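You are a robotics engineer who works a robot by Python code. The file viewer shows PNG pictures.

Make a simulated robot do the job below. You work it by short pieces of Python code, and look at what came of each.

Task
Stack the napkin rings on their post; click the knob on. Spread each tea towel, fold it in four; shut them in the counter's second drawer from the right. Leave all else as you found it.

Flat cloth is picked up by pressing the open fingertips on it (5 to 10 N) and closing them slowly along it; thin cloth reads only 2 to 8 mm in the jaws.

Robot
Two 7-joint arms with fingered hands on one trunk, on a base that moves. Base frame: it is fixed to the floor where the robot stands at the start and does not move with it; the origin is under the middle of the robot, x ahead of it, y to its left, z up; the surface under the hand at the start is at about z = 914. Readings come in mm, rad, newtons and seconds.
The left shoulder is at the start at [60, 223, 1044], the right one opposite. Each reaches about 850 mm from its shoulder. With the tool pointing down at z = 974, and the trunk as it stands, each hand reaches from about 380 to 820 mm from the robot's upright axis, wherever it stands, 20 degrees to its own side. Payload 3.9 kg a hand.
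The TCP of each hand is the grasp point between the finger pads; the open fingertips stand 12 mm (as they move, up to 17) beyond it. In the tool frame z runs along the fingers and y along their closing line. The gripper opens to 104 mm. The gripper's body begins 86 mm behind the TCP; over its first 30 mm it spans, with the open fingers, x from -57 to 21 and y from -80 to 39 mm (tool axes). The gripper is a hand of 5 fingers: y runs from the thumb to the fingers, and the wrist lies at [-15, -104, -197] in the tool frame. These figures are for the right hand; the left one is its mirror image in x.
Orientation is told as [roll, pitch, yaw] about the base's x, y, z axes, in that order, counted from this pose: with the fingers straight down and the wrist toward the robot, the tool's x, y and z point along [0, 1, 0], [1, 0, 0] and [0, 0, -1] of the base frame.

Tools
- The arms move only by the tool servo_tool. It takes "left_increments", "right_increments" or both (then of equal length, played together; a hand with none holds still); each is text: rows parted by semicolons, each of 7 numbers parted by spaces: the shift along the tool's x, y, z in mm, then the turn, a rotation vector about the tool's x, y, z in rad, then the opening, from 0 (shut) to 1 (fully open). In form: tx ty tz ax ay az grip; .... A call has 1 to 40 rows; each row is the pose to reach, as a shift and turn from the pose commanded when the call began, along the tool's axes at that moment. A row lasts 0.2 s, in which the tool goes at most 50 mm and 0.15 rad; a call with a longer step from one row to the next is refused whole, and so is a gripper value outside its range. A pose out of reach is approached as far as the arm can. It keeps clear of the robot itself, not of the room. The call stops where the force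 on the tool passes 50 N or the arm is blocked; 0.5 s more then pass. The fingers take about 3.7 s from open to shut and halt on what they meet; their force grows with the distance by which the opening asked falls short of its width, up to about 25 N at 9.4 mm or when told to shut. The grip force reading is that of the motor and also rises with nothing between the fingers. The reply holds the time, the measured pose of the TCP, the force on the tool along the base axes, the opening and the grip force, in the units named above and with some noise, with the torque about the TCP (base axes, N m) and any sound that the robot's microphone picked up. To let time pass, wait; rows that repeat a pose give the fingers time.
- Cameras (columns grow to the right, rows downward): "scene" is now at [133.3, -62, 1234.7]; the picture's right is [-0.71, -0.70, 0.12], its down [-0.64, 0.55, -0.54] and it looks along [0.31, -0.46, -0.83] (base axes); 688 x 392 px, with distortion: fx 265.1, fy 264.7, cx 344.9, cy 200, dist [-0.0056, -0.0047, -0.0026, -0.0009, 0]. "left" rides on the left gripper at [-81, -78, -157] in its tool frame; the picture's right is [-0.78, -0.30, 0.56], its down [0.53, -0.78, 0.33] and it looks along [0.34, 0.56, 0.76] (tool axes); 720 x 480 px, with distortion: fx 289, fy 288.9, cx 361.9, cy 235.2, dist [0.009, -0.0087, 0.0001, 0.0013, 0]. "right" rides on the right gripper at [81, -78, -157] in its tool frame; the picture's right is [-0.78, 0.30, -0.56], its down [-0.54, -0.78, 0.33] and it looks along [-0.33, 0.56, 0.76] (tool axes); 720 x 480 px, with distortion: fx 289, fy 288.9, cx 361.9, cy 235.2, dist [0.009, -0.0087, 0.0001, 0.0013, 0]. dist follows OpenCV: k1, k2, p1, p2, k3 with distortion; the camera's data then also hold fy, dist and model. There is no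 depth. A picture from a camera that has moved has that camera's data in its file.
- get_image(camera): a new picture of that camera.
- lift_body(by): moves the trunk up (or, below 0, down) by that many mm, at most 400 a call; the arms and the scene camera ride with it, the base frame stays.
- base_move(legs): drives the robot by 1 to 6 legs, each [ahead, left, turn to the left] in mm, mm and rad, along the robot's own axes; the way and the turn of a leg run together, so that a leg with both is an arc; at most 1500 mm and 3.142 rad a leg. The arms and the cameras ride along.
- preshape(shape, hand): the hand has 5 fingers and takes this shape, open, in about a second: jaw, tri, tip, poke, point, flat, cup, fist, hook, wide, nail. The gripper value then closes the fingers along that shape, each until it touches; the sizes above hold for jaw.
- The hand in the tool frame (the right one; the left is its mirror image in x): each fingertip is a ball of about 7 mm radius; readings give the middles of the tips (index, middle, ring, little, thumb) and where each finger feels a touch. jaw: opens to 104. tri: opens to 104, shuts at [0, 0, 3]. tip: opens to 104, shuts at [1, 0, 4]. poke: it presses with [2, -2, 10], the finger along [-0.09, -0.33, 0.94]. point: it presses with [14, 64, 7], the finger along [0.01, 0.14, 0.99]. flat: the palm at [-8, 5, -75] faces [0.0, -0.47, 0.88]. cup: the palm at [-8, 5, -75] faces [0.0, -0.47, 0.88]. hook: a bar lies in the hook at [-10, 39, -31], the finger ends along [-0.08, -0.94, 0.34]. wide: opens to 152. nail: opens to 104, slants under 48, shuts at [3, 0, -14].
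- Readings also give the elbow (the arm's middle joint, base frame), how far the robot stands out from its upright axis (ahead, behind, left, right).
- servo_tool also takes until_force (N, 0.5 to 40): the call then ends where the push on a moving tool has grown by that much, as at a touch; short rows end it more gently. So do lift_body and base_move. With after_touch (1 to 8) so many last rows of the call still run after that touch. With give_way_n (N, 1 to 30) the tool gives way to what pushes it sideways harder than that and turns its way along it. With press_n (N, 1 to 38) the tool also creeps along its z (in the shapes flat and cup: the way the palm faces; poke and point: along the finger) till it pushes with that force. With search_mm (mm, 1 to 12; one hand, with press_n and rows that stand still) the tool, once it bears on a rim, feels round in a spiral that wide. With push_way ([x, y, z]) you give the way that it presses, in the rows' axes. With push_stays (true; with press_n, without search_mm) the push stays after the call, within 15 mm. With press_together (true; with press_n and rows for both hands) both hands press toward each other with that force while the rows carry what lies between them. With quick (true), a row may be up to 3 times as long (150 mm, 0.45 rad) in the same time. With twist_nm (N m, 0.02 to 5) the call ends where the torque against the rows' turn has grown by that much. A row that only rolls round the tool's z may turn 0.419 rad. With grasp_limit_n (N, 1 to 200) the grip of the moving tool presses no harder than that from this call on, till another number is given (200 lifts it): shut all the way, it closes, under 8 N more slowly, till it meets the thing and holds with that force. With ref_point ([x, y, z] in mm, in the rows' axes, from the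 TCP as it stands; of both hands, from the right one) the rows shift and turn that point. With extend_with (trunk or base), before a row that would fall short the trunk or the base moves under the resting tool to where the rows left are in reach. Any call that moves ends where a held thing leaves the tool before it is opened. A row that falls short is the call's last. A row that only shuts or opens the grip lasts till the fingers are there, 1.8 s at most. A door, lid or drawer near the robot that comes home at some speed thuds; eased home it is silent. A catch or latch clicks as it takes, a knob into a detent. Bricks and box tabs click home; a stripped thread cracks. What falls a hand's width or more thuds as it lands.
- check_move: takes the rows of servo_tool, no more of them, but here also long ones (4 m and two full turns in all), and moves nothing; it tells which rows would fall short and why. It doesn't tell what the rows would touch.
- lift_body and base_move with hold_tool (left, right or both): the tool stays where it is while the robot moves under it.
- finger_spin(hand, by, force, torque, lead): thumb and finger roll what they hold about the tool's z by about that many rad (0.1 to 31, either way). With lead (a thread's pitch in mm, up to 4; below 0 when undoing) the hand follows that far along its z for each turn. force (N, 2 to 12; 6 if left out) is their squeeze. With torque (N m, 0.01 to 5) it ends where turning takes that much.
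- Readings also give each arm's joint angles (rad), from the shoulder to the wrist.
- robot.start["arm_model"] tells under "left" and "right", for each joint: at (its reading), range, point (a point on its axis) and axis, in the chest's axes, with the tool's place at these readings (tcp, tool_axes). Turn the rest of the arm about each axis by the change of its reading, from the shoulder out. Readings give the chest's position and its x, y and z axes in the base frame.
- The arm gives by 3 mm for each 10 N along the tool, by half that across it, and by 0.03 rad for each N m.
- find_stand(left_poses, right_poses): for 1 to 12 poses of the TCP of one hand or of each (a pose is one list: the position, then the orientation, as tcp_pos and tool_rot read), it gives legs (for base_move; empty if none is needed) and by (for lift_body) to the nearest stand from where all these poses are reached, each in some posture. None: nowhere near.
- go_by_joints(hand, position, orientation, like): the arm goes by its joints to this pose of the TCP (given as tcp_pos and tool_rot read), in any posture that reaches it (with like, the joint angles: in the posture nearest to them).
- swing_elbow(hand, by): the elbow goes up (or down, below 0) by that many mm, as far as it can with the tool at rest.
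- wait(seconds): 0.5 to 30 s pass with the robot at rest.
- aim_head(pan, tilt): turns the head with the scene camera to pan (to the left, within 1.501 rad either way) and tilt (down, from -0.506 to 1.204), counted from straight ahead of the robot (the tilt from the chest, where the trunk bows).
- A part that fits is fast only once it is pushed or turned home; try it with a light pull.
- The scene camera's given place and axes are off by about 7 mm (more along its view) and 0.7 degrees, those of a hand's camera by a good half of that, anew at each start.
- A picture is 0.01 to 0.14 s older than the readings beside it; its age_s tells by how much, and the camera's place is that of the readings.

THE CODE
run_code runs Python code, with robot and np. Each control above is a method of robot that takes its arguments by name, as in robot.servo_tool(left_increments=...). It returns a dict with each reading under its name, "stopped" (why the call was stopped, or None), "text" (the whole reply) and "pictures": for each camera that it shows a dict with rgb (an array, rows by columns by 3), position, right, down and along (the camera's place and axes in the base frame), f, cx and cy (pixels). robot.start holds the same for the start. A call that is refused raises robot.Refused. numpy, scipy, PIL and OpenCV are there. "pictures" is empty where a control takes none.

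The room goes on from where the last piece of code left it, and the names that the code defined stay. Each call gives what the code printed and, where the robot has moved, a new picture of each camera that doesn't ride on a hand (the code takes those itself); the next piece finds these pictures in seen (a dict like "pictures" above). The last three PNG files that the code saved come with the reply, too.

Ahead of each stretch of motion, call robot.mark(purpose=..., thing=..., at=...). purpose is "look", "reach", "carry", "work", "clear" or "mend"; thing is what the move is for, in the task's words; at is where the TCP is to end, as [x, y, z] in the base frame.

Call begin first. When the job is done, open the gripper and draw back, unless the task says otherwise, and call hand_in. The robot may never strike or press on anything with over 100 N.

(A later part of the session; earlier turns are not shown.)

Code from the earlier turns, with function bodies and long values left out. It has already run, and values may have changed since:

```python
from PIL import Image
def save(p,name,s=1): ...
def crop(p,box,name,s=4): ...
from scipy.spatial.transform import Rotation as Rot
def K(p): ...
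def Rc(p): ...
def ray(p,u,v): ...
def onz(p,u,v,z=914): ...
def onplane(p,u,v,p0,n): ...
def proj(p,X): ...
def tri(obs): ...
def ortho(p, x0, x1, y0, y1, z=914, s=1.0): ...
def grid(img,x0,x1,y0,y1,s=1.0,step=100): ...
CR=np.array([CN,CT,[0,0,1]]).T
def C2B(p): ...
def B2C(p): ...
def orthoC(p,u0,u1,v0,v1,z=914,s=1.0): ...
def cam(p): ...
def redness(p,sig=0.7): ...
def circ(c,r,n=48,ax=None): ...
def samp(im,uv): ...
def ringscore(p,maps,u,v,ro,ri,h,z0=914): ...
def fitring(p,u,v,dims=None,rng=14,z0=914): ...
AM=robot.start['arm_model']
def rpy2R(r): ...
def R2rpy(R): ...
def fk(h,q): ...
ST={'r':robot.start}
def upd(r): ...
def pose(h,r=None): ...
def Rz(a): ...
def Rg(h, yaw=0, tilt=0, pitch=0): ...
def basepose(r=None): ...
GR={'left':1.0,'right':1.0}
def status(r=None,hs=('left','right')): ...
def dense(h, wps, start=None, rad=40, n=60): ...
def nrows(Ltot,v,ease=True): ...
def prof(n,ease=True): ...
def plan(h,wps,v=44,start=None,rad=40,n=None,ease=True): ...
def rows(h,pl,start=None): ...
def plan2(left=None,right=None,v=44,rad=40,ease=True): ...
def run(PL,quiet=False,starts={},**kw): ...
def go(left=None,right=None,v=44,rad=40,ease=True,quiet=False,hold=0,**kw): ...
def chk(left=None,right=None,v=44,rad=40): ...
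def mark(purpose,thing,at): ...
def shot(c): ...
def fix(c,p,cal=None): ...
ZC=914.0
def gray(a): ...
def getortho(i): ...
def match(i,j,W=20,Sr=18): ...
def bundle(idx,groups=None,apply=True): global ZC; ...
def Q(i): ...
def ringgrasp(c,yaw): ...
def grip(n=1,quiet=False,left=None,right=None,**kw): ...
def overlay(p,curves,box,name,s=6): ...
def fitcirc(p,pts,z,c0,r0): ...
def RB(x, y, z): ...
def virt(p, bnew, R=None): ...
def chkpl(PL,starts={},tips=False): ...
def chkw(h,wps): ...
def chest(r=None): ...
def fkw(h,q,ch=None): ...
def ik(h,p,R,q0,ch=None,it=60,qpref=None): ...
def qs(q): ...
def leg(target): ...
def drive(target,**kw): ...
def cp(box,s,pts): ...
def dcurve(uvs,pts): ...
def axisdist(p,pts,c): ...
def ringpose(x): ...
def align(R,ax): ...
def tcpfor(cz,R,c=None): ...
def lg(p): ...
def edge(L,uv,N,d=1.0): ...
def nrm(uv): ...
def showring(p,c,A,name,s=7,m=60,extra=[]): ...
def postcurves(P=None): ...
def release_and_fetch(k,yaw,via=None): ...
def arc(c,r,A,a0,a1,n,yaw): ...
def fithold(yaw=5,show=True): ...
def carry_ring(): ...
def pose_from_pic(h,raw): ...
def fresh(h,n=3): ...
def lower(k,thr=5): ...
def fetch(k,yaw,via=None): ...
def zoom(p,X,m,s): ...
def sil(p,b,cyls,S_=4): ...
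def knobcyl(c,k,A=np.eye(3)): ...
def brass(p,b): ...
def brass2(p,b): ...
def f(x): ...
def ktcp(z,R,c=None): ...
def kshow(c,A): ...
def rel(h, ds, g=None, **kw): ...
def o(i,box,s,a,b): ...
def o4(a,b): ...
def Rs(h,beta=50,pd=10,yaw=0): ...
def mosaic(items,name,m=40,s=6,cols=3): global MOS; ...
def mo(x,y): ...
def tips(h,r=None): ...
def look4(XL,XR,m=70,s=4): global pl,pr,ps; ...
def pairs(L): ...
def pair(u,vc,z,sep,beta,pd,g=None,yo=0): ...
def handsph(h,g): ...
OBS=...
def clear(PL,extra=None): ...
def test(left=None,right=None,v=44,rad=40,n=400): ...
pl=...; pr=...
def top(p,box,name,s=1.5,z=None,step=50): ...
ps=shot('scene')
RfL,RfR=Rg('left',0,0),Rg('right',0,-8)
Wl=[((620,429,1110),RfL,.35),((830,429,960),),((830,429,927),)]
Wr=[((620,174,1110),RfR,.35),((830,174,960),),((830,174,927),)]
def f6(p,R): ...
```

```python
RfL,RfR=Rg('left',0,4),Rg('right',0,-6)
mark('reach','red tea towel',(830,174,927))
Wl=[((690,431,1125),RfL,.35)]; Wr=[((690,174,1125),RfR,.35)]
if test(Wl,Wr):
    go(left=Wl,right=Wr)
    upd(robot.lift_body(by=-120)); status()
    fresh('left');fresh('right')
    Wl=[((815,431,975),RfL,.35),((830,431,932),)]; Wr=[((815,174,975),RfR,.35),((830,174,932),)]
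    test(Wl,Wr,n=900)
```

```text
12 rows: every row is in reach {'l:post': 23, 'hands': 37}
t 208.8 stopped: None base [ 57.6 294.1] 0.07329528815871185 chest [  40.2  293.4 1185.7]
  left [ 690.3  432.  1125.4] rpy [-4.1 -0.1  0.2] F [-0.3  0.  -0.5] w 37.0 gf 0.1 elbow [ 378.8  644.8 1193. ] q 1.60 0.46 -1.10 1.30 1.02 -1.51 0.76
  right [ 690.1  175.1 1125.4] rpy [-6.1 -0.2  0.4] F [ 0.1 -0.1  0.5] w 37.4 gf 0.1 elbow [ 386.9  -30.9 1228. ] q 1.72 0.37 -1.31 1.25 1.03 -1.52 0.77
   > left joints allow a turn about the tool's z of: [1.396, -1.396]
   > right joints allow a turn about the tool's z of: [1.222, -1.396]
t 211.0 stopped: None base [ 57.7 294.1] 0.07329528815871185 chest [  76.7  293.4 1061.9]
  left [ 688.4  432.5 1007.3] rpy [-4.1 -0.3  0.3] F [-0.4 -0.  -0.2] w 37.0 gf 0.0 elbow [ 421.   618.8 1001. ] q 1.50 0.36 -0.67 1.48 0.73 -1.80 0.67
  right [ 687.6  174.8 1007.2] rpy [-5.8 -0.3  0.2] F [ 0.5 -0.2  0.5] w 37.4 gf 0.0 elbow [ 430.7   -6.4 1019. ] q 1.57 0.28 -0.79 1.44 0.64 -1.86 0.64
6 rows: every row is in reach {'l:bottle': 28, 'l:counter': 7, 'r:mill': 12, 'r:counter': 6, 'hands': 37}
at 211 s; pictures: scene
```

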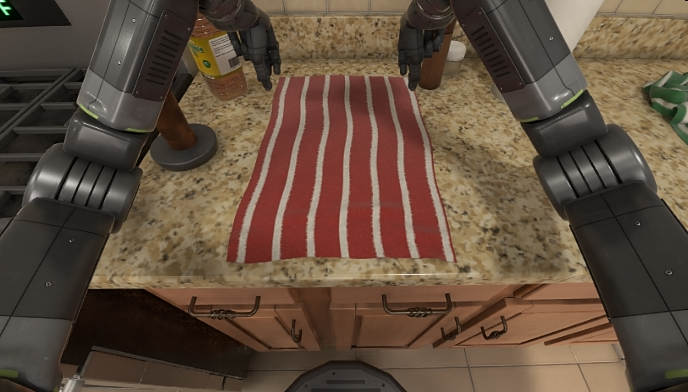

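```python
def simarm(h,pl):
    q=np.array(ST['r'][h+'_joint angles']); out=[]; rg=np.array(AM[h]['range']); ch=chest()
    for p,R,g in pl:
        for _ in range(6):
            x,Rr,pts,ax=fkw(h,q,ch); e=np.r_[(p-x)/300,Rot.from_matrix(R@Rr.T).as_rotvec()]
            J=np.r_[np.cross(ax,x-pts).T/300,ax.T]; dq=J.T@np.linalg.solve(J@J.T+2e-3*np.eye(6),e); q=np.clip(q+dq,rg[:,0],rg[:,1])
        out.append(np.r_[fkw(h,q,ch)[2][3],q])
    return np.array(out)
def elbows(left=None,right=None,v=44,rad=40):
    for h,pl in plan2(left,right,v,rad).items():
        o_=simarm(h,pl); k=o_[:,2].argmin(); print(' ',h,'lowest elbow',o_[k,:3],'end',o_[-1,:3],qs(o_[-1,3:]),'min v',o_[:,1].min().round())
elbows(Wl,Wr)
go(left=Wl,right=Wr,v=30,rad=25)
fresh('left');fresh('right'); print(tips('left')[[0,1,4]],tips('right')[[0,1,4]])
def toph(cL,cR,m=70,s=4,name='t.png'):
    global ps,pl,pr
    ps=shot('scene'); pl=shot('left'); pr=shot('right'); ims=[]
    for p,c in((pl,cL),(pr,cR)):
        if c is None: continue
        box=(c[0]-m,c[0]+m,c[1]-m,c[1]+m); im=ortho(p,*box,z=ZC+2,s=s); ims.append(((im.astype(int)*2+grid(im,*box,s=s,step=20))//3).astype(np.uint8))
    Image.fromarray(np.hstack(ims)).save(name)
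toph((840,431),(840,165))
```

```text
left lowest elbow [ 425.6  612.3 1004. ] end [ 443.   532.  1045.2] 1.66 0.08 -0.74 0.55 0.66 -1.26 0.32 min v 532.0
  right lowest elbow [ 433.4    1.6 1021.8] end [ 442.3   94.2 1064. ] 1.71 -0.02 -0.84 0.43 0.58 -1.25 0.32 min v 2.0
t 214.0 stopped: None base [ 57.6 294.1] 0.07329528815871185 chest [  78.5  293.4 1061.7]
  left [831.6 430.4 930.2] rpy [-4.1  0.3 -0.3] F [0.  0.  0.3] w 37.0 gf 0.2 elbow [ 442.1  530.2 1045. ] q 1.65 0.08 -0.71 0.55 0.65 -1.26 0.31
  right [831.3 174.2 929.5] rpy [-5.9  0.2  0.2] F [ 0.3 -0.4  0.3] w 37.4 gf 0.1 elbow [ 441.2   91.7 1062. ] q 1.71 -0.02 -0.82 0.44 0.56 -1.26 0.32
   > left joints allow a turn about the tool's z of: [0.349, -0.524]
   > right joints allow a turn about the tool's z of: [0.175, -0.349]
[[856.6 421.1 927. ]
 [857.8 439.6 926. ]
 [805.3 430.1 926.6]] [[856.4 182.3 924.4]
 [856.8 164.6 926.1]
 [805.6 174.3 926.4]]
at 214 s; pictures: scene, t.png
```

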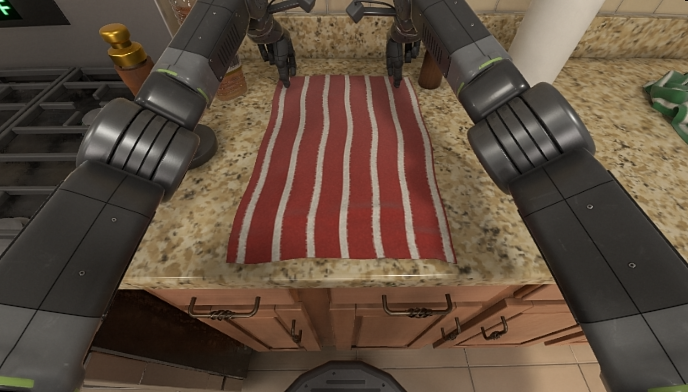

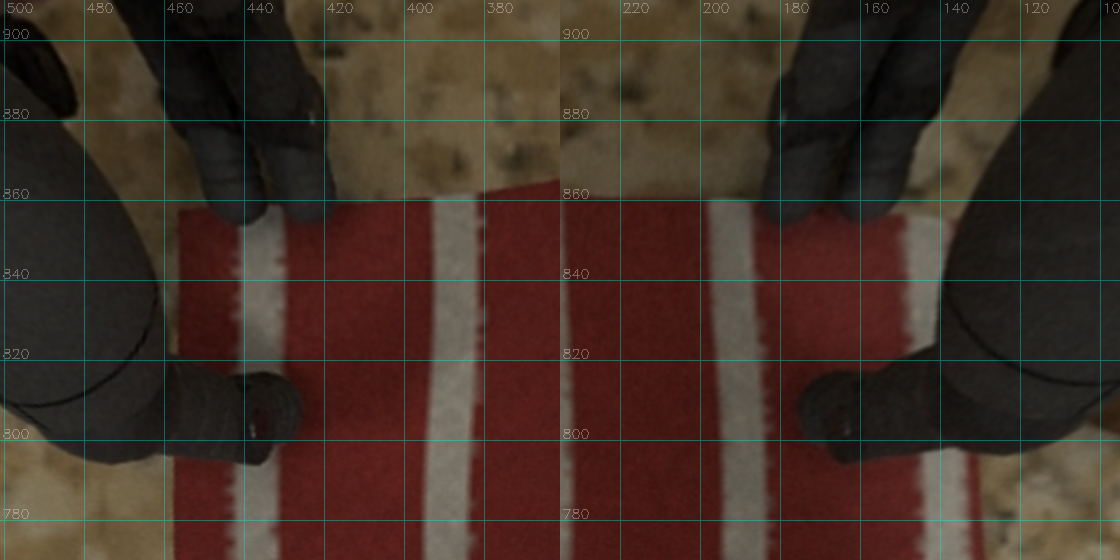

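```python
def pinch(hs,F=6,nset=4,nclose=10,nend=3,shift={}):
    a={}
    for h in hs:
        g0=GR[h]; gs=[g0]*nset+list(np.linspace(g0,0,nclose+1)[1:])+[0]*nend
        d=pose(h)[1].T@np.array(shift.get(h,(0,0,0)),float); fr=[0]*nset+list(np.linspace(0,1,nclose+1)[1:])+[1]*nend
        a[h+'_increments']='; '.join('%.2f %.2f %.2f 0 0 0 %.3f'%(*(d*f_),g) for g,f_ in zip(gs,fr)); GR[h]=0
    r=upd(robot.servo_tool(**a,press_n=F,grasp_limit_n=200)); status(r,hs); return r
pinch(('left','right'))
look4((832,431,925),(832,174,925),m=70,s=4)
```

```text
t 218.4 stopped: None base [ 57.6 294.1] 0.07329528815871185 chest [  76.3  293.4 1061.8]
  left [830.6 429.3 925.4] rpy [-4.3  0.  -0.3] F [-0.8 -0.8  5.9] w 2.6 gf 25.0 elbow [ 441.9  531.1 1040. ] q 1.64 0.09 -0.71 0.56 0.65 -1.25 0.31
  right [830.3 174.7 926.5] rpy [-5.8 -0.2  0.4] F [0.  1.3 7. ] w 1.2 gf 25.4 elbow [ 441.8   89.7 1058. ] q 1.70 -0.02 -0.82 0.45 0.56 -1.25 0.32
   > left joints allow a turn about the tool's z of: [0.349, -0.524]
   > right joints allow a turn about the tool's z of: [0.349, -0.349]
at 218 s; pictures: scene, m.png
```

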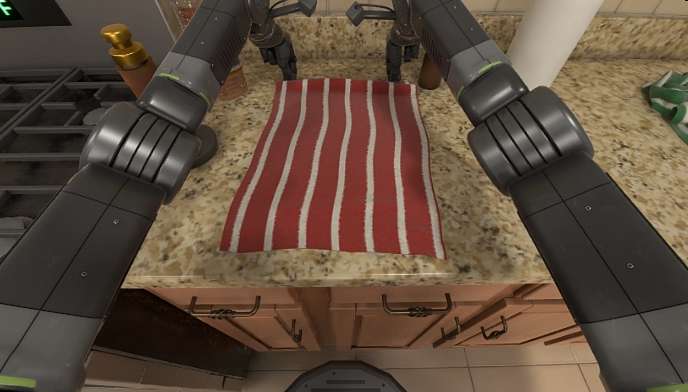

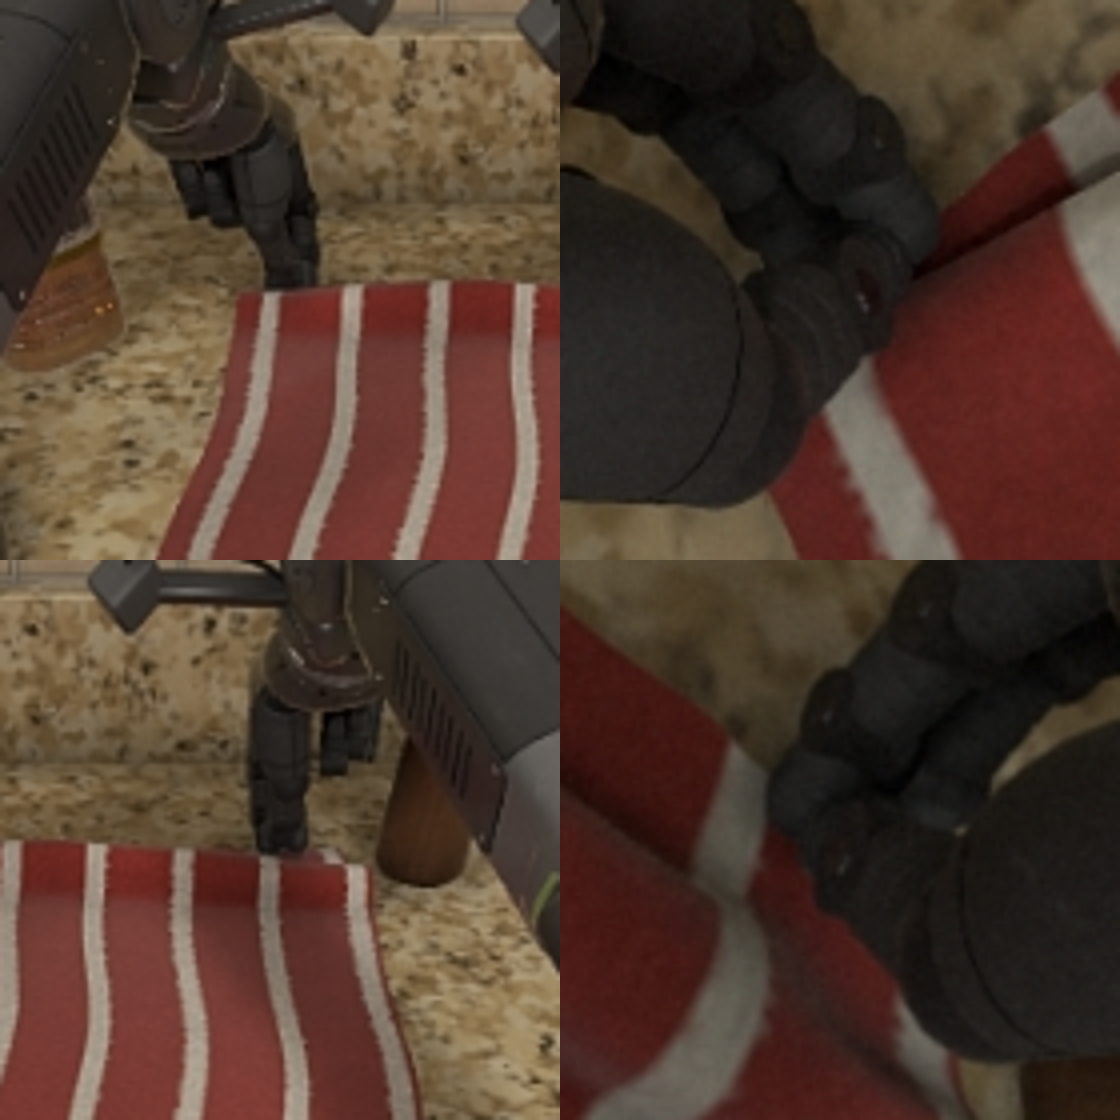

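```python
top(ps,(320,920,80,540),'t.png',s=1.7); save(pl,'l.png',1.6); save(pr,'r.png',1.6); print(ST['r']['text'][:1200])
```

```text
time: 218.4
left_tcp_pos: [918.5, 174.5, 925.4]
left_tool_rot: [-0.075, 0.0, -0.295]
left_wrist_force: [-1.0, -0.5, 5.9]
left_mean force: [0.51, -0.08, 4.88]
left_wrist_torque: [-0.12, -0.02, -0.02]
left_gripper_width: 2.6
left_gripper_force: 25.0
left_shape: tri
left_fingertips: [[-8.8, 7.6, 3.0], [8.1, 2.3, 0.9], [24.6, -4.8, -65.2], [36.6, -5.4, -69.7], [-3.4, 2.3, -1.0]]
left_joint angles: [1.637, 0.086, -0.714, 0.562, 0.646, -1.255, 0.314]
left_elbow: [575.0, 383.0, 1040.0]
right_tcp_pos: [845.6, -69.4, 926.5]
right_tool_rot: [-0.101, -0.003, -0.283]
right_wrist_force: [0.4, 1.2, 7.0]
right_mean force: [0.41, -0.13, 5.41]
right_wrist_torque: [0.09, 0.06, 0.02]
right_gripper_width: 1.2
right_gripper_force: 25.4
right_shape: tri
right_fingertips: [[8.8, 5.3, 3.6], [-7.9, 0.9, -1.8], [-25.0, -5.2, -66.0], [-37.0, -4.2, -70.0], [1.3, 2.7, -0.8]]
right_joint angles: [1.695, -0.017, -0.82, 0.454, 0.559, -1.253, 0.323]
right_elbow: [449.0, -40.0, 1058.0]
left joints allow a turn about the tool's z of: [0.349, -0.524]
right joints allow a turn about the tool's z of: [0.349, -0.349]
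trunk travel left (down, up): [-179.0, 212.0]
robot x, y, heading: [139.1, 265.5, -0.288]
stands out: [8
at 218 s; pictures: t.png, l.png, r.png
```

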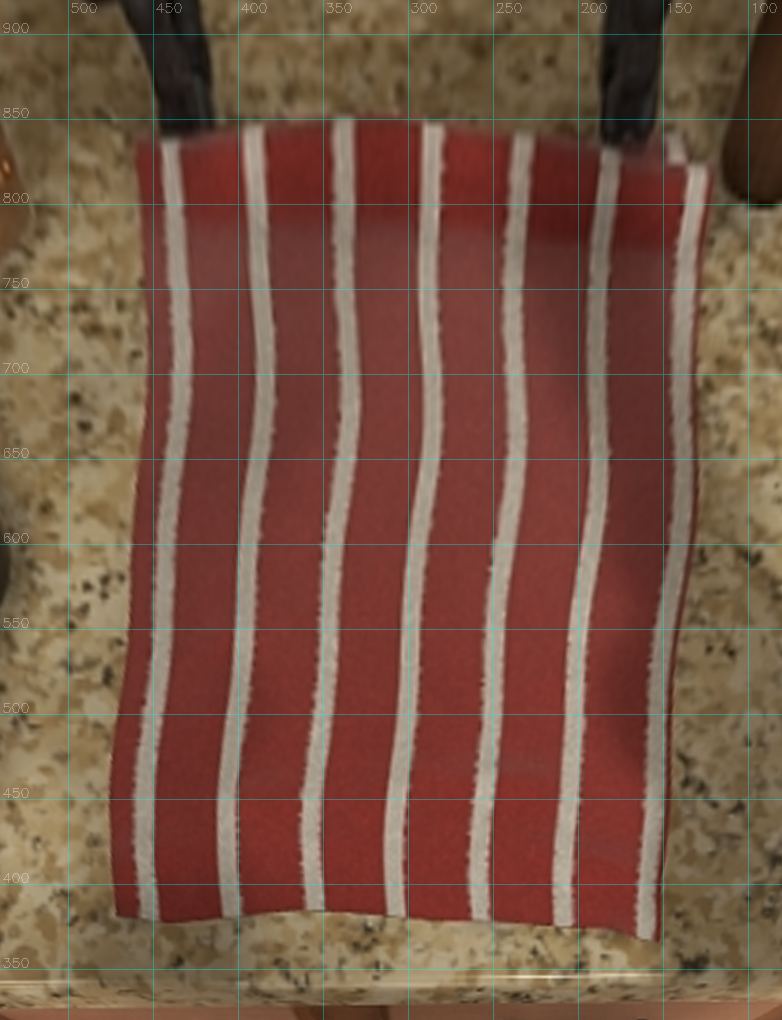

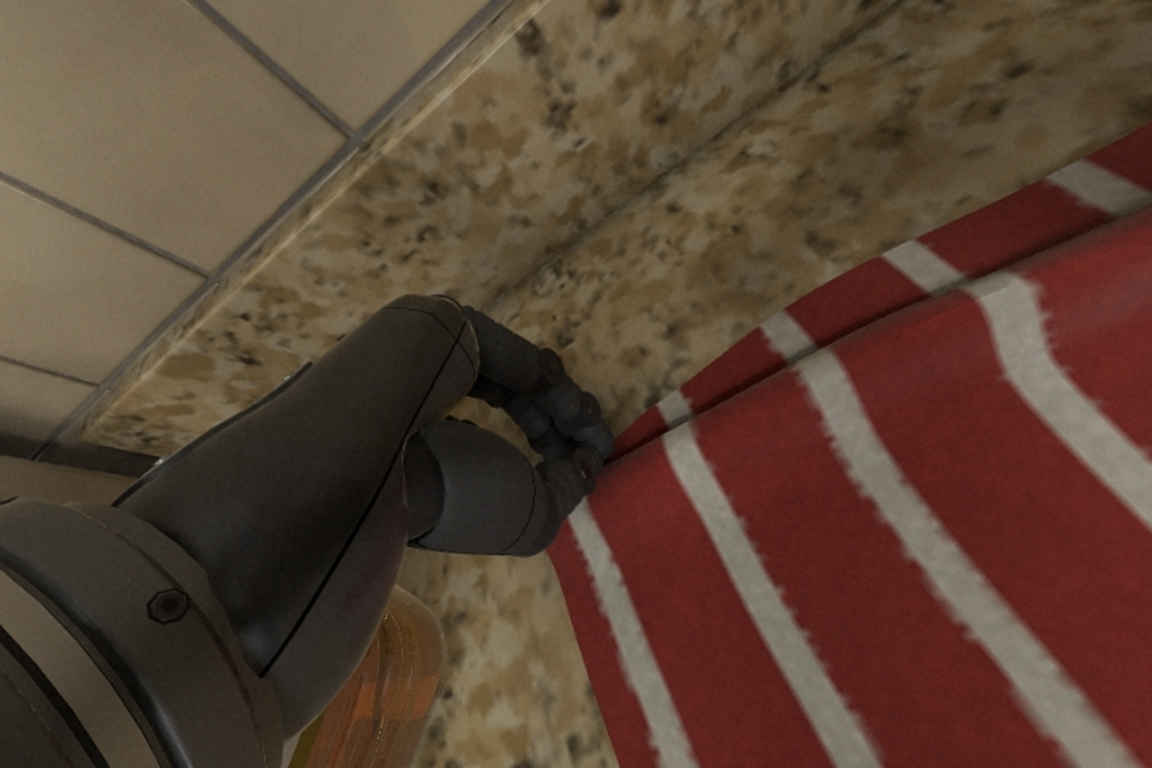

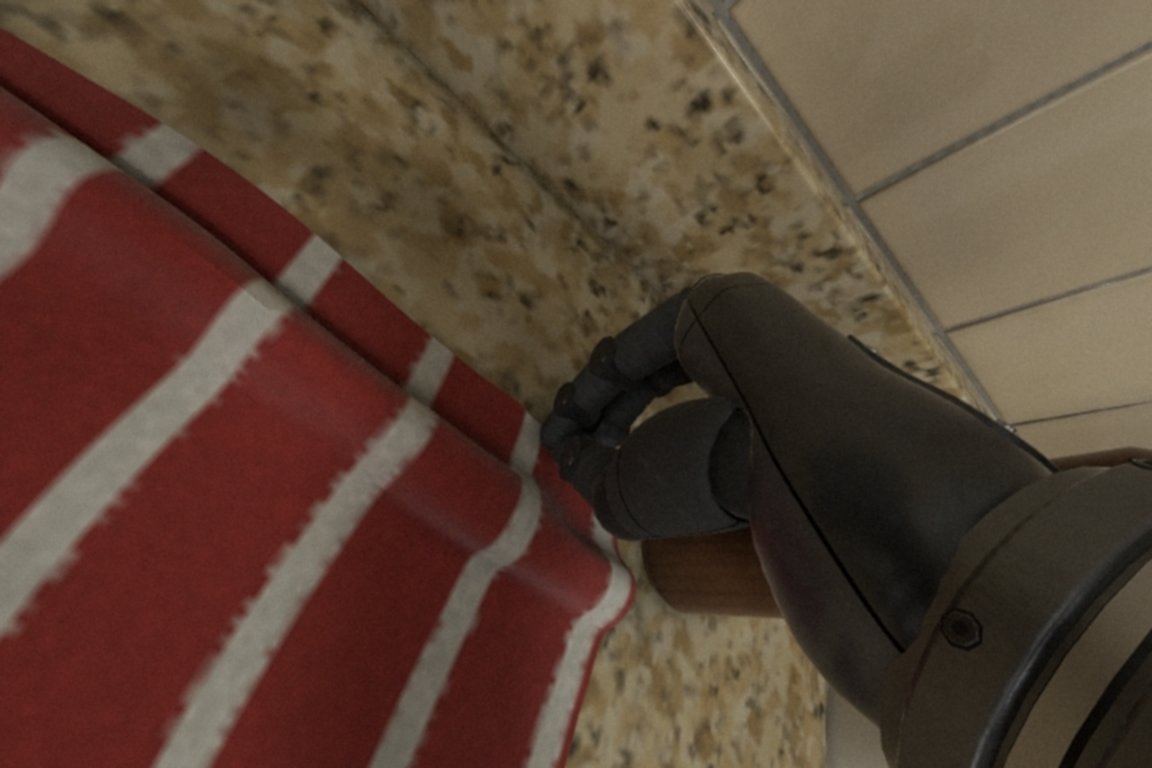

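```python
fresh('left');fresh('right')
mark('work','fold red tea towel',(815,174,965))
go(left=[((818,431,965),RfL)],right=[((818,174,965),RfR)],v=15)
look4((820,431,940),(820,174,940),m=70,s=4); top(ps,(320,920,80,540),'t.png',s=1.7); print(ST['r']['left_fingertips'],ST['r']['right_fingertips'])
```

```text
t 218.9 stopped: stopped in row 1 (right hand): the held thing left the tool; the commanded pose is now the measured one base [ 57.6 294.1] 0.07329528815871185 chest [  78.2  293.4 1061.5]
  left [830.2 429.9 926.2] rpy [-3.9 -0.1  0.1] F [-0.5 -1.   2.7] w 2.6 gf 25.0 elbow [ 441.  534. 1037.] q 1.63 0.10 -0.72 0.60 0.64 -1.27 0.34
  right [830.2 173.1 927.2] rpy [-6.2  0.3 -0.1] F [0.2 0.1 2. ] w 0.0 gf 24.8 elbow [ 441.5   90.7 1060.1] q 1.70 -0.02 -0.82 0.45 0.56 -1.27 0.33
   > left joints allow a turn about the tool's z of: [0.349, -0.524]
   > right joints allow a turn about the tool's z of: [0.349, -0.349]
   > stopped in row 1 (right hand): the held thing left the tool; the commanded pose is now the measured one
[[-7.2, 8.0, 3.9], [7.4, 0.9, -0.6], [24.6, -4.8, -65.2], [36.6, -5.4, -69.7], [-3.4, 2.3, -1.0]] [[10.4, 5.3, 2.8], [-8.0, 0.8, 0.0], [-25.0, -5.2, -66.0], [-37.0, -4.2, -70.0], [3.5, 3.1, -0.9]]
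at 219 s; pictures: scene, m.png, t.png
```

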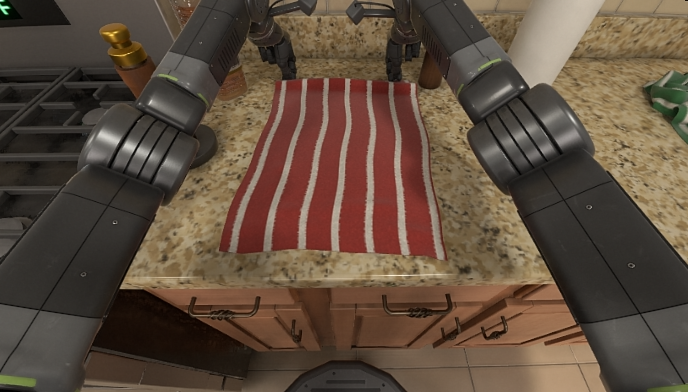

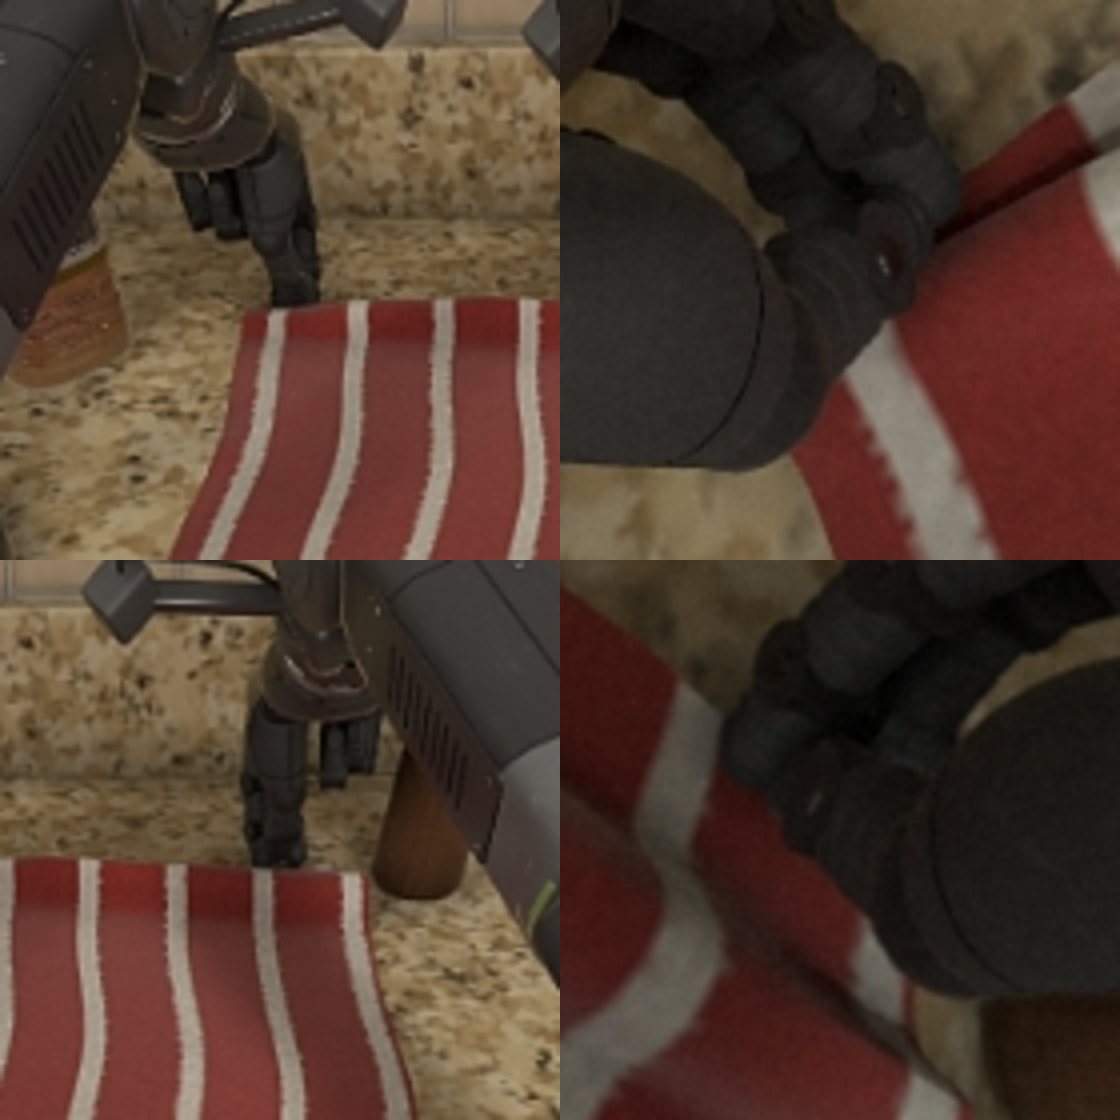

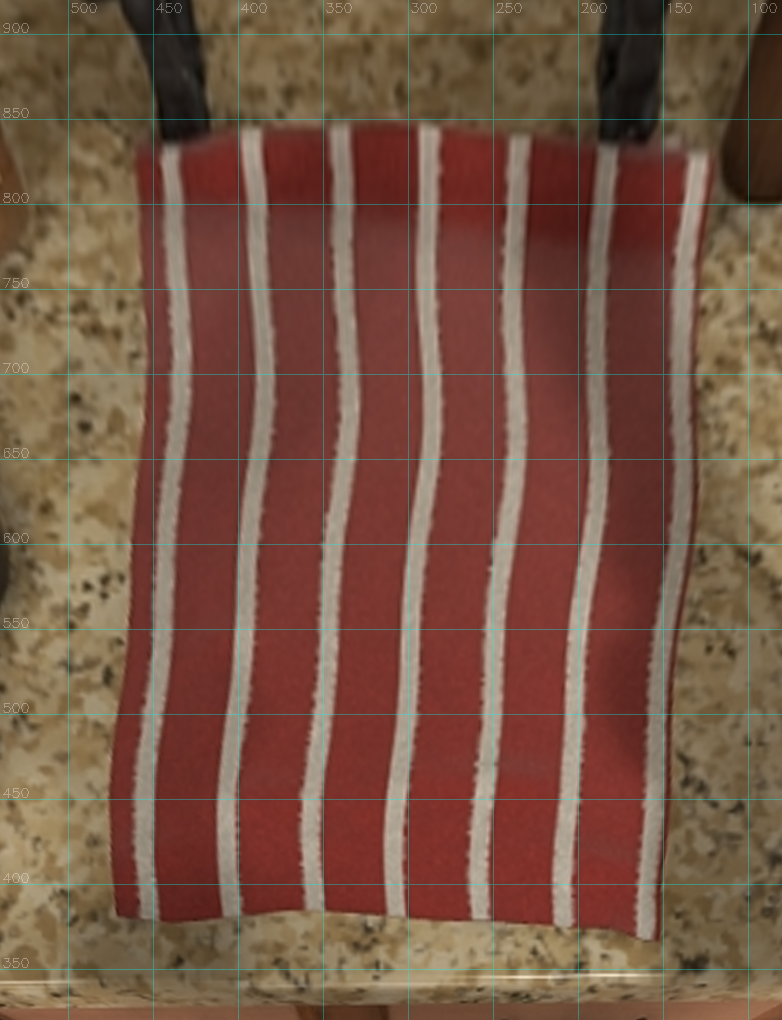

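```python
fresh('left');fresh('right')
mark('mend','red tea towel',(800,180,927))
RfL,RfR=Rg('left',0,1.5,1.5),Rg('right',0,-1.5,1.5)
Wl=[((830,431,958),RfL,.15),((803,431,962),RfL,.6)]; Wr=[((830,178,958),RfR,.15),((797,181,962),RfR,.6)]
test(Wl,Wr,v=12,rad=10)
go(left=Wl,right=Wr,v=12,rad=10,hold=3)
fresh('left');fresh('right');print(tips('left')[[0,1,4]],tips('right')[[0,1,4]])
toph((810,420),(810,180),m=80,s=4); top(ps,(320,920,80,540),'t2.png',s=1.7);
```

```text
7 rows: every row is in reach {'l:bottle': 31, 'l:counter': 1, 'r:mill': 12, 'r:counter': 2, 'hands': 34}
t 222.3 stopped: None base [ 57.6 294.1] 0.07329528815871185 chest [  78.3  293.2 1061.7]
  left [802.6 429.1 961.9] rpy [-1.6 -1.7  0.1] F [ 0.1  0.  -0.1] w 62.4 gf 0.1 elbow [ 438.   558.1 1026. ] q 1.59 0.17 -0.72 0.88 0.60 -1.44 0.43
  right [796.5 180.9 961.7] rpy [-1.5 -1.9 -0. ] F [ 0.2 -0.5  0.1] w 59.8 gf 0.0 elbow [ 439.3   42.  1029. ] q 1.60 0.13 -0.78 0.89 0.57 -1.46 0.47
   > left joints allow a turn about the tool's z of: [0.698, -0.873]
   > right joints allow a turn about the tool's z of: [0.698, -0.873]
[[841.  420.3 959.5]
 [841.  437.6 958.7]
 [763.4 429.3 958.3]] [[835.3 189.4 958.6]
 [835.2 171.8 959.1]
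 [757.7 180.8 957. ]]
at 222 s; pictures: scene, t.png, t2.png
```

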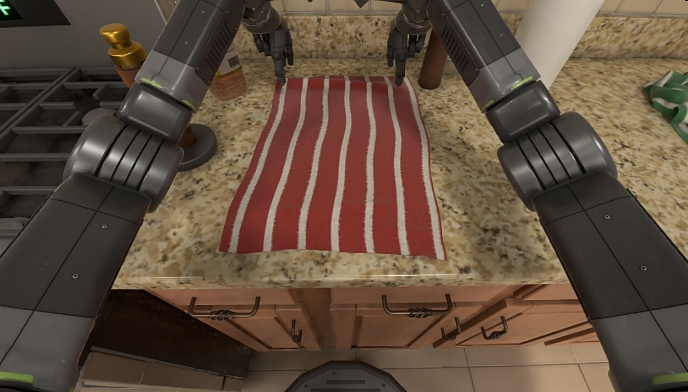

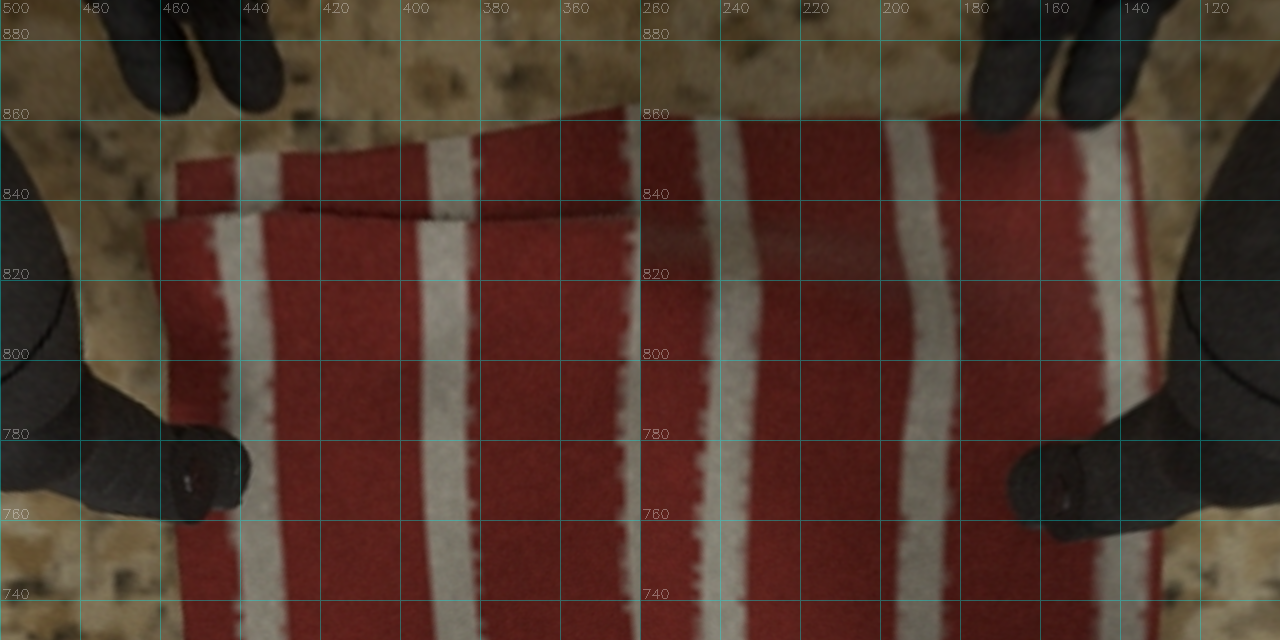

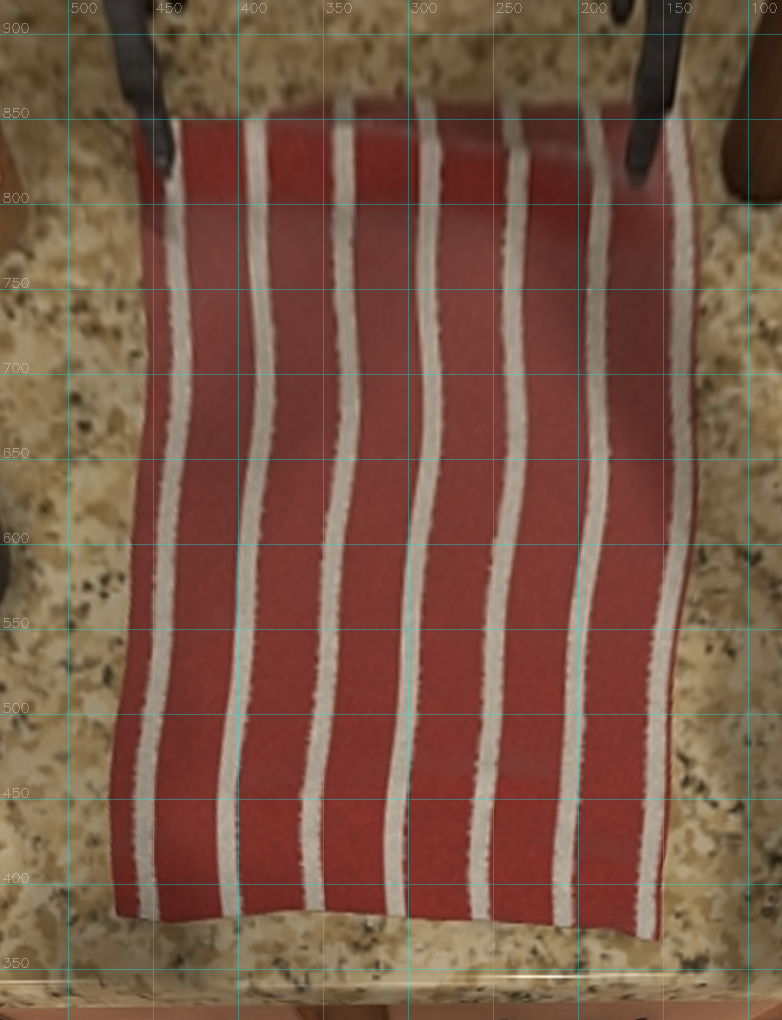

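```python
Wl=[((803,431,929),RfL,.6)]; Wr=[((804,178,945),RfR,.75),((804,178,929),RfR,.75)]
go(left=Wl,right=Wr,v=12,rad=10,quiet=True)
fresh('left');fresh('right')
pinch(('left','right'),F=8,nclose=18,shift={'left':(-28,0,0),'right':(-35,0,0)})
print(ST['r']['left_fingertips'],ST['r']['right_fingertips'])
look4((775,431,935),(770,178,935),m=70,s=4); top(ps,(320,920,80,540),'t2.png',s=1.7);
```

```text
t 229.4 stopped: None base [ 57.6 294.1] 0.07329528815871185 chest [  75.9  293.2 1061.9]
  left [776.1 431.2 925.9] rpy [-1.4 -2.1 -0. ] F [ 1.1 -0.3  8.3] w 6.4 gf 24.9 elbow [426.7 581.9 983. ] q 1.45 0.24 -0.72 1.11 0.57 -1.48 0.50
  right [769.6 178.8 926.3] rpy [-1.3 -2.1  0.1] F [1.  0.1 9.4] w 5.6 gf 25.1 elbow [429.6  18.3 986. ] q 1.47 0.20 -0.77 1.12 0.54 -1.51 0.54
   > left joints allow a turn about the tool's z of: [1.047, -1.047]
   > right joints allow a turn about the tool's z of: [1.047, -1.047]
[[-9.9, 10.9, 2.8], [8.6, 9.3, 2.7], [24.5, -4.1, -64.6], [36.6, -6.1, -70.6], [-4.1, -1.9, 0.3]] [[9.1, 10.6, 4.3], [-7.7, 6.5, 1.9], [-25.2, -3.8, -64.4], [-36.2, -6.0, -70.4], [4.2, -1.3, -1.3]]
at 229 s; pictures: scene, m.png, t2.png
```

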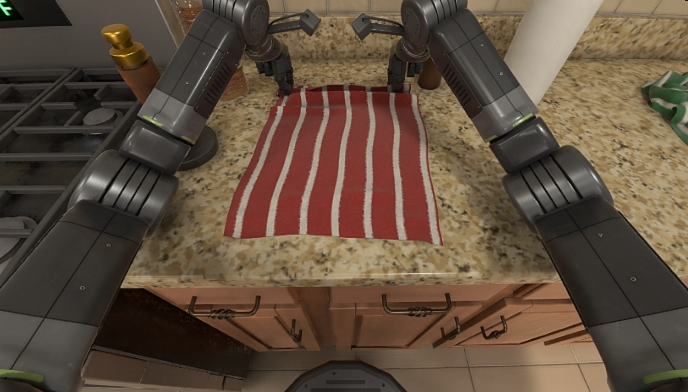

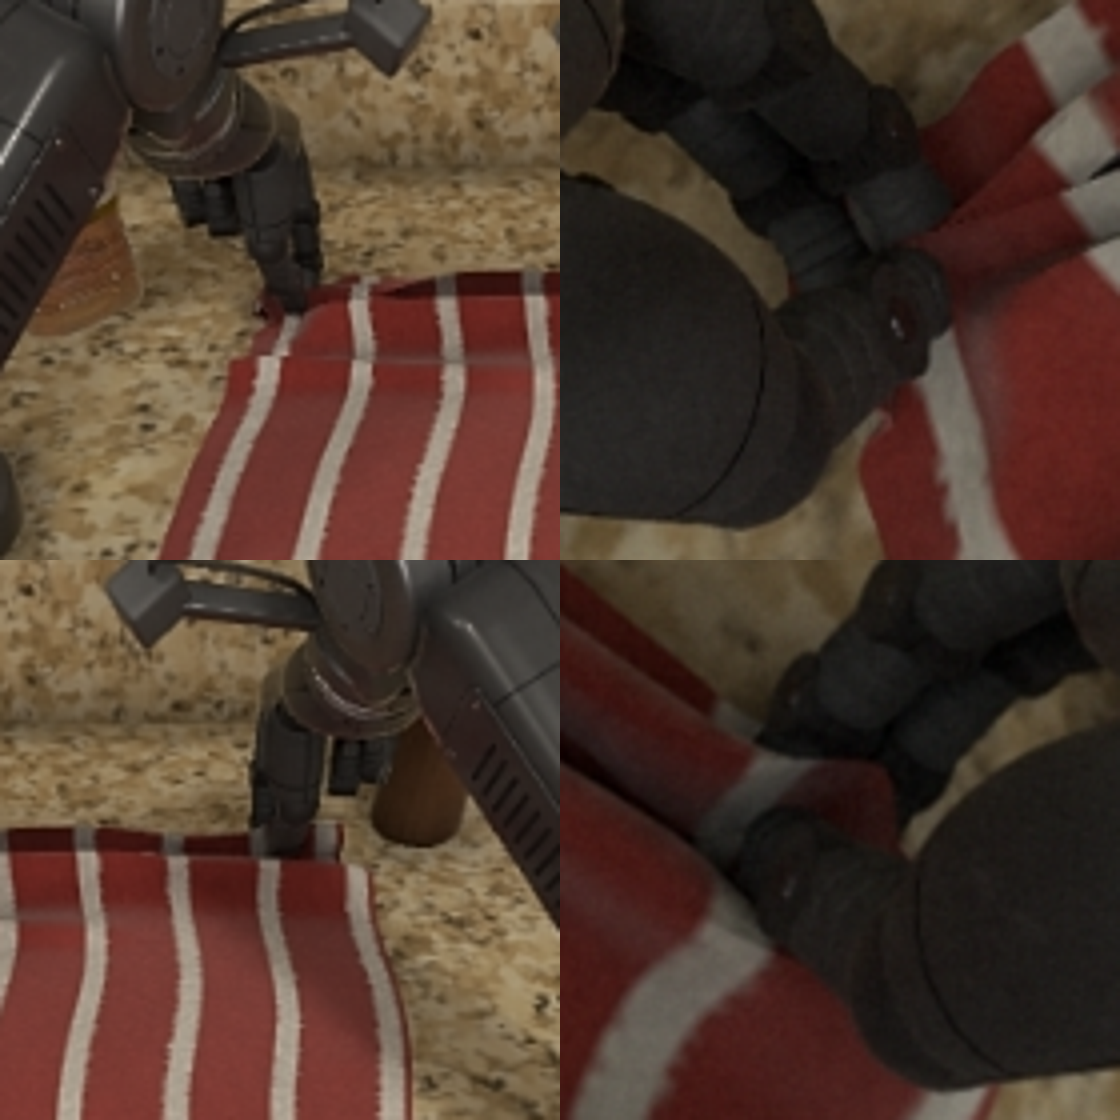

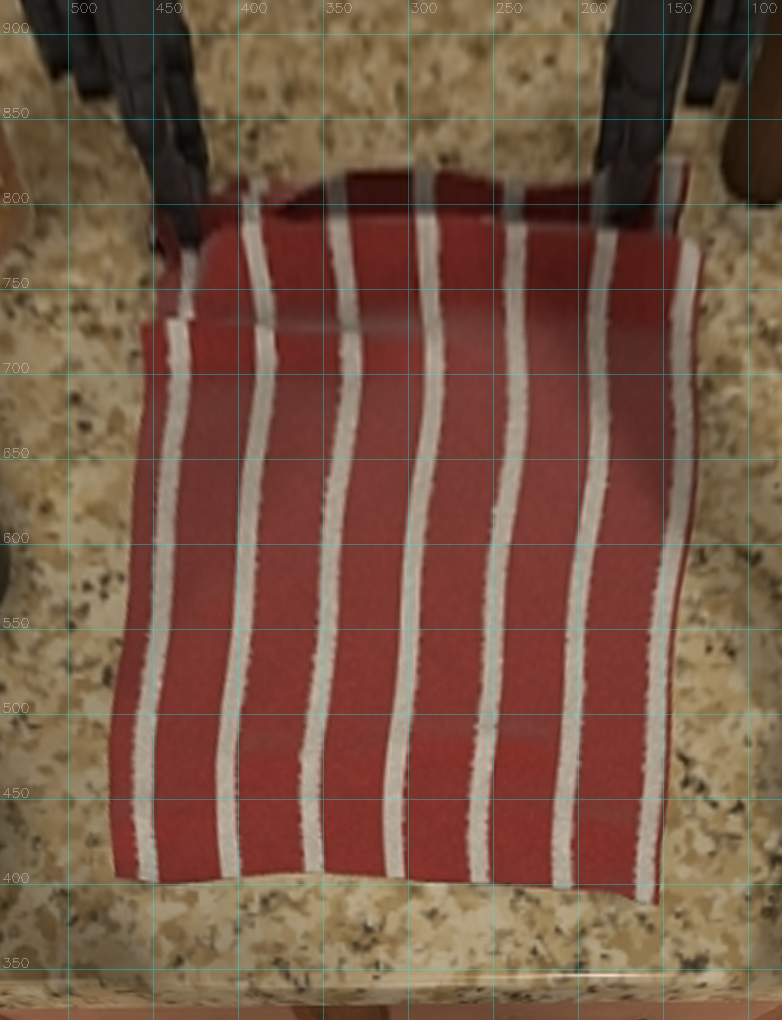

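```python
fresh('left');fresh('right')
Wl=[((765,432,945),),((650,438,1055),),((600,440,1045),),((495,445,945),)]
Wr=[((758,180,945),),((645,186,1055),),((595,189,1045),),((485,195,945),)]
test(Wl,Wr,v=25,rad=30); 
for h,pl_ in plan2(Wl,Wr,25,30).items(): print(simarm(h,pl_)[::2,:3].round().tolist())
```

```text
17 rows: every row is in reach {'l:bottle': 31, 'l:counter': 1, 'r:mill': 14, 'r:counter': 2, 'hands': 35}
[[428.0, 586.0, 985.0], [426.0, 600.0, 990.0], [424.0, 610.0, 997.0], [425.0, 616.0, 1009.0], [421.0, 628.0, 1010.0], [406.0, 660.0, 1004.0], [389.0, 685.0, 990.0], [373.0, 704.0, 973.0], [363.0, 712.0, 964.0]]
[[431.0, 18.0, 989.0], [430.0, 7.0, 995.0], [430.0, 0.0, 1004.0], [431.0, -2.0, 1017.0], [428.0, -15.0, 1023.0], [418.0, -48.0, 1027.0], [408.0, -70.0, 1021.0], [399.0, -83.0, 1013.0], [396.0, -89.0, 1010.0]]
at 229 s; pictures: scene
```

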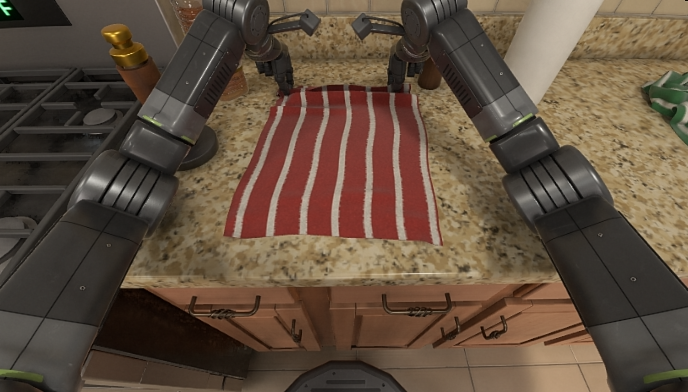

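```python
def armclear(PL):
    out={}
    for h,pl_ in PL.items():
        o_=simarm(h,pl_); S_=[]
        for (p,R,g),e in zip(pl_,o_[:,:3]):
            w=p+R@[-15 if h=='right' else 15,-104,-197]
            S_+=[np.r_[e,58]]+[np.r_[e+(w-e)*t,46] for t in(.25,.5,.75)]
        S_=np.array(S_)
        for nm,(u,v,r,zt) in OBS.items():
            dr=np.hypot(S_[:,0]-u,S_[:,1]-v)-r; dz=S_[:,2]-zt
            out[h[0]+'arm:'+nm]=(np.where((dr>0)&(dz>0),np.hypot(dr,dz),np.maximum(dr,dz))-S_[:,3]).min()
        st_=S_[:,1]>660; du=np.where(st_,280,352)-S_[:,0]; dz=S_[:,2]-np.where(st_,950,ZC)
        out[h[0]+'arm:counter']=(np.where((du>0)&(dz>0),np.hypot(du,dz),np.maximum(du,dz))-S_[:,3]).min()
        out[h[0]+'arm:rwall']=(S_[:,1]+np.where(S_[:,0]<330,800,850)-S_[:,3]).min()
    return {k:int(round(v)) for k,v in out.items() if v<40}
def test(left=None,right=None,v=44,rad=40,n=400):
    PL=plan2(left,right,v,rad); t=chkpl(PL); print(len(list(PL.values())[0]),'rows:',t[:n],clear(PL),armclear(PL)); return 'short' not in t
Wl=[((765,432,945),),((640,438,1052),)]
Wr=[((758,180,945),),((635,186,1052),)]
mark('work','fold red tea towel',(485,195,935))
if test(Wl,Wr,v=22,rad=15):
    r=go(left=Wl,right=Wr,v=22,rad=15)
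    if not r['stopped']:
        upd(robot.lift_body(by=130,hold_tool='both')); status()
ps=shot('scene'); save(ps,'s.png',2); pl=shot('left'); pr=shot('right'); Image.fromarray(np.hstack([pl['rgb'],pr['rgb']])).save('h.png')
```

```text
10 rows: every row is in reach {'l:bottle': 31, 'l:counter': 1, 'r:mill': 14, 'r:counter': 2, 'hands': 37} {'larm:post': 16, 'larm:counter': 13, 'rarm:counter': 17}
t 232.0 stopped: None base [ 57.7 294.1] 0.07329528815871185 chest [  77.2  293.4 1061.9]
  left [ 640.1  438.5 1047.3] rpy [-1.2 -1.5  0.1] F [0.4 0.1 0.1] w 1.2 gf 25.0 elbow [ 415.5  644.3 1033. ] q 1.61 0.45 -0.75 1.65 0.85 -1.92 0.78
  right [ 635.5  184.9 1047.8] rpy [-1.5 -1.4 -0. ] F [ 0.1 -0.1  0.3] w 0.0 gf 24.9 elbow [ 425.9  -28.7 1042. ] q 1.64 0.35 -0.80 1.62 0.81 -1.96 0.82
   > left joints allow a turn about the tool's z of: [2.094, -1.92]
   > right joints allow a turn about the tool's z of: [1.745, -2.094]
t 234.7 stopped: None base [ 57.7 294.1] 0.07329528815871185 chest [  38.5  293.5 1193.8]
  left [ 640.7  437.9 1046. ] rpy [-1.3 -1.5  0.1] F [ 0.2 -1.3  0. ] w 1.6 gf 25.3 elbow [ 355.5  659.8 1099. ] q 1.23 0.50 -0.87 1.64 0.72 -1.62 0.79
  right [ 635.8  185.1 1046.5] rpy [-1.5 -1.3 -0. ] F [-0.   1.1  0.4] w 0.0 gf 25.1 elbow [ 369.6  -46.5 1107. ] q 1.27 0.41 -0.94 1.62 0.68 -1.67 0.85
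at 235 s; pictures: scene, s.png, h.png
```

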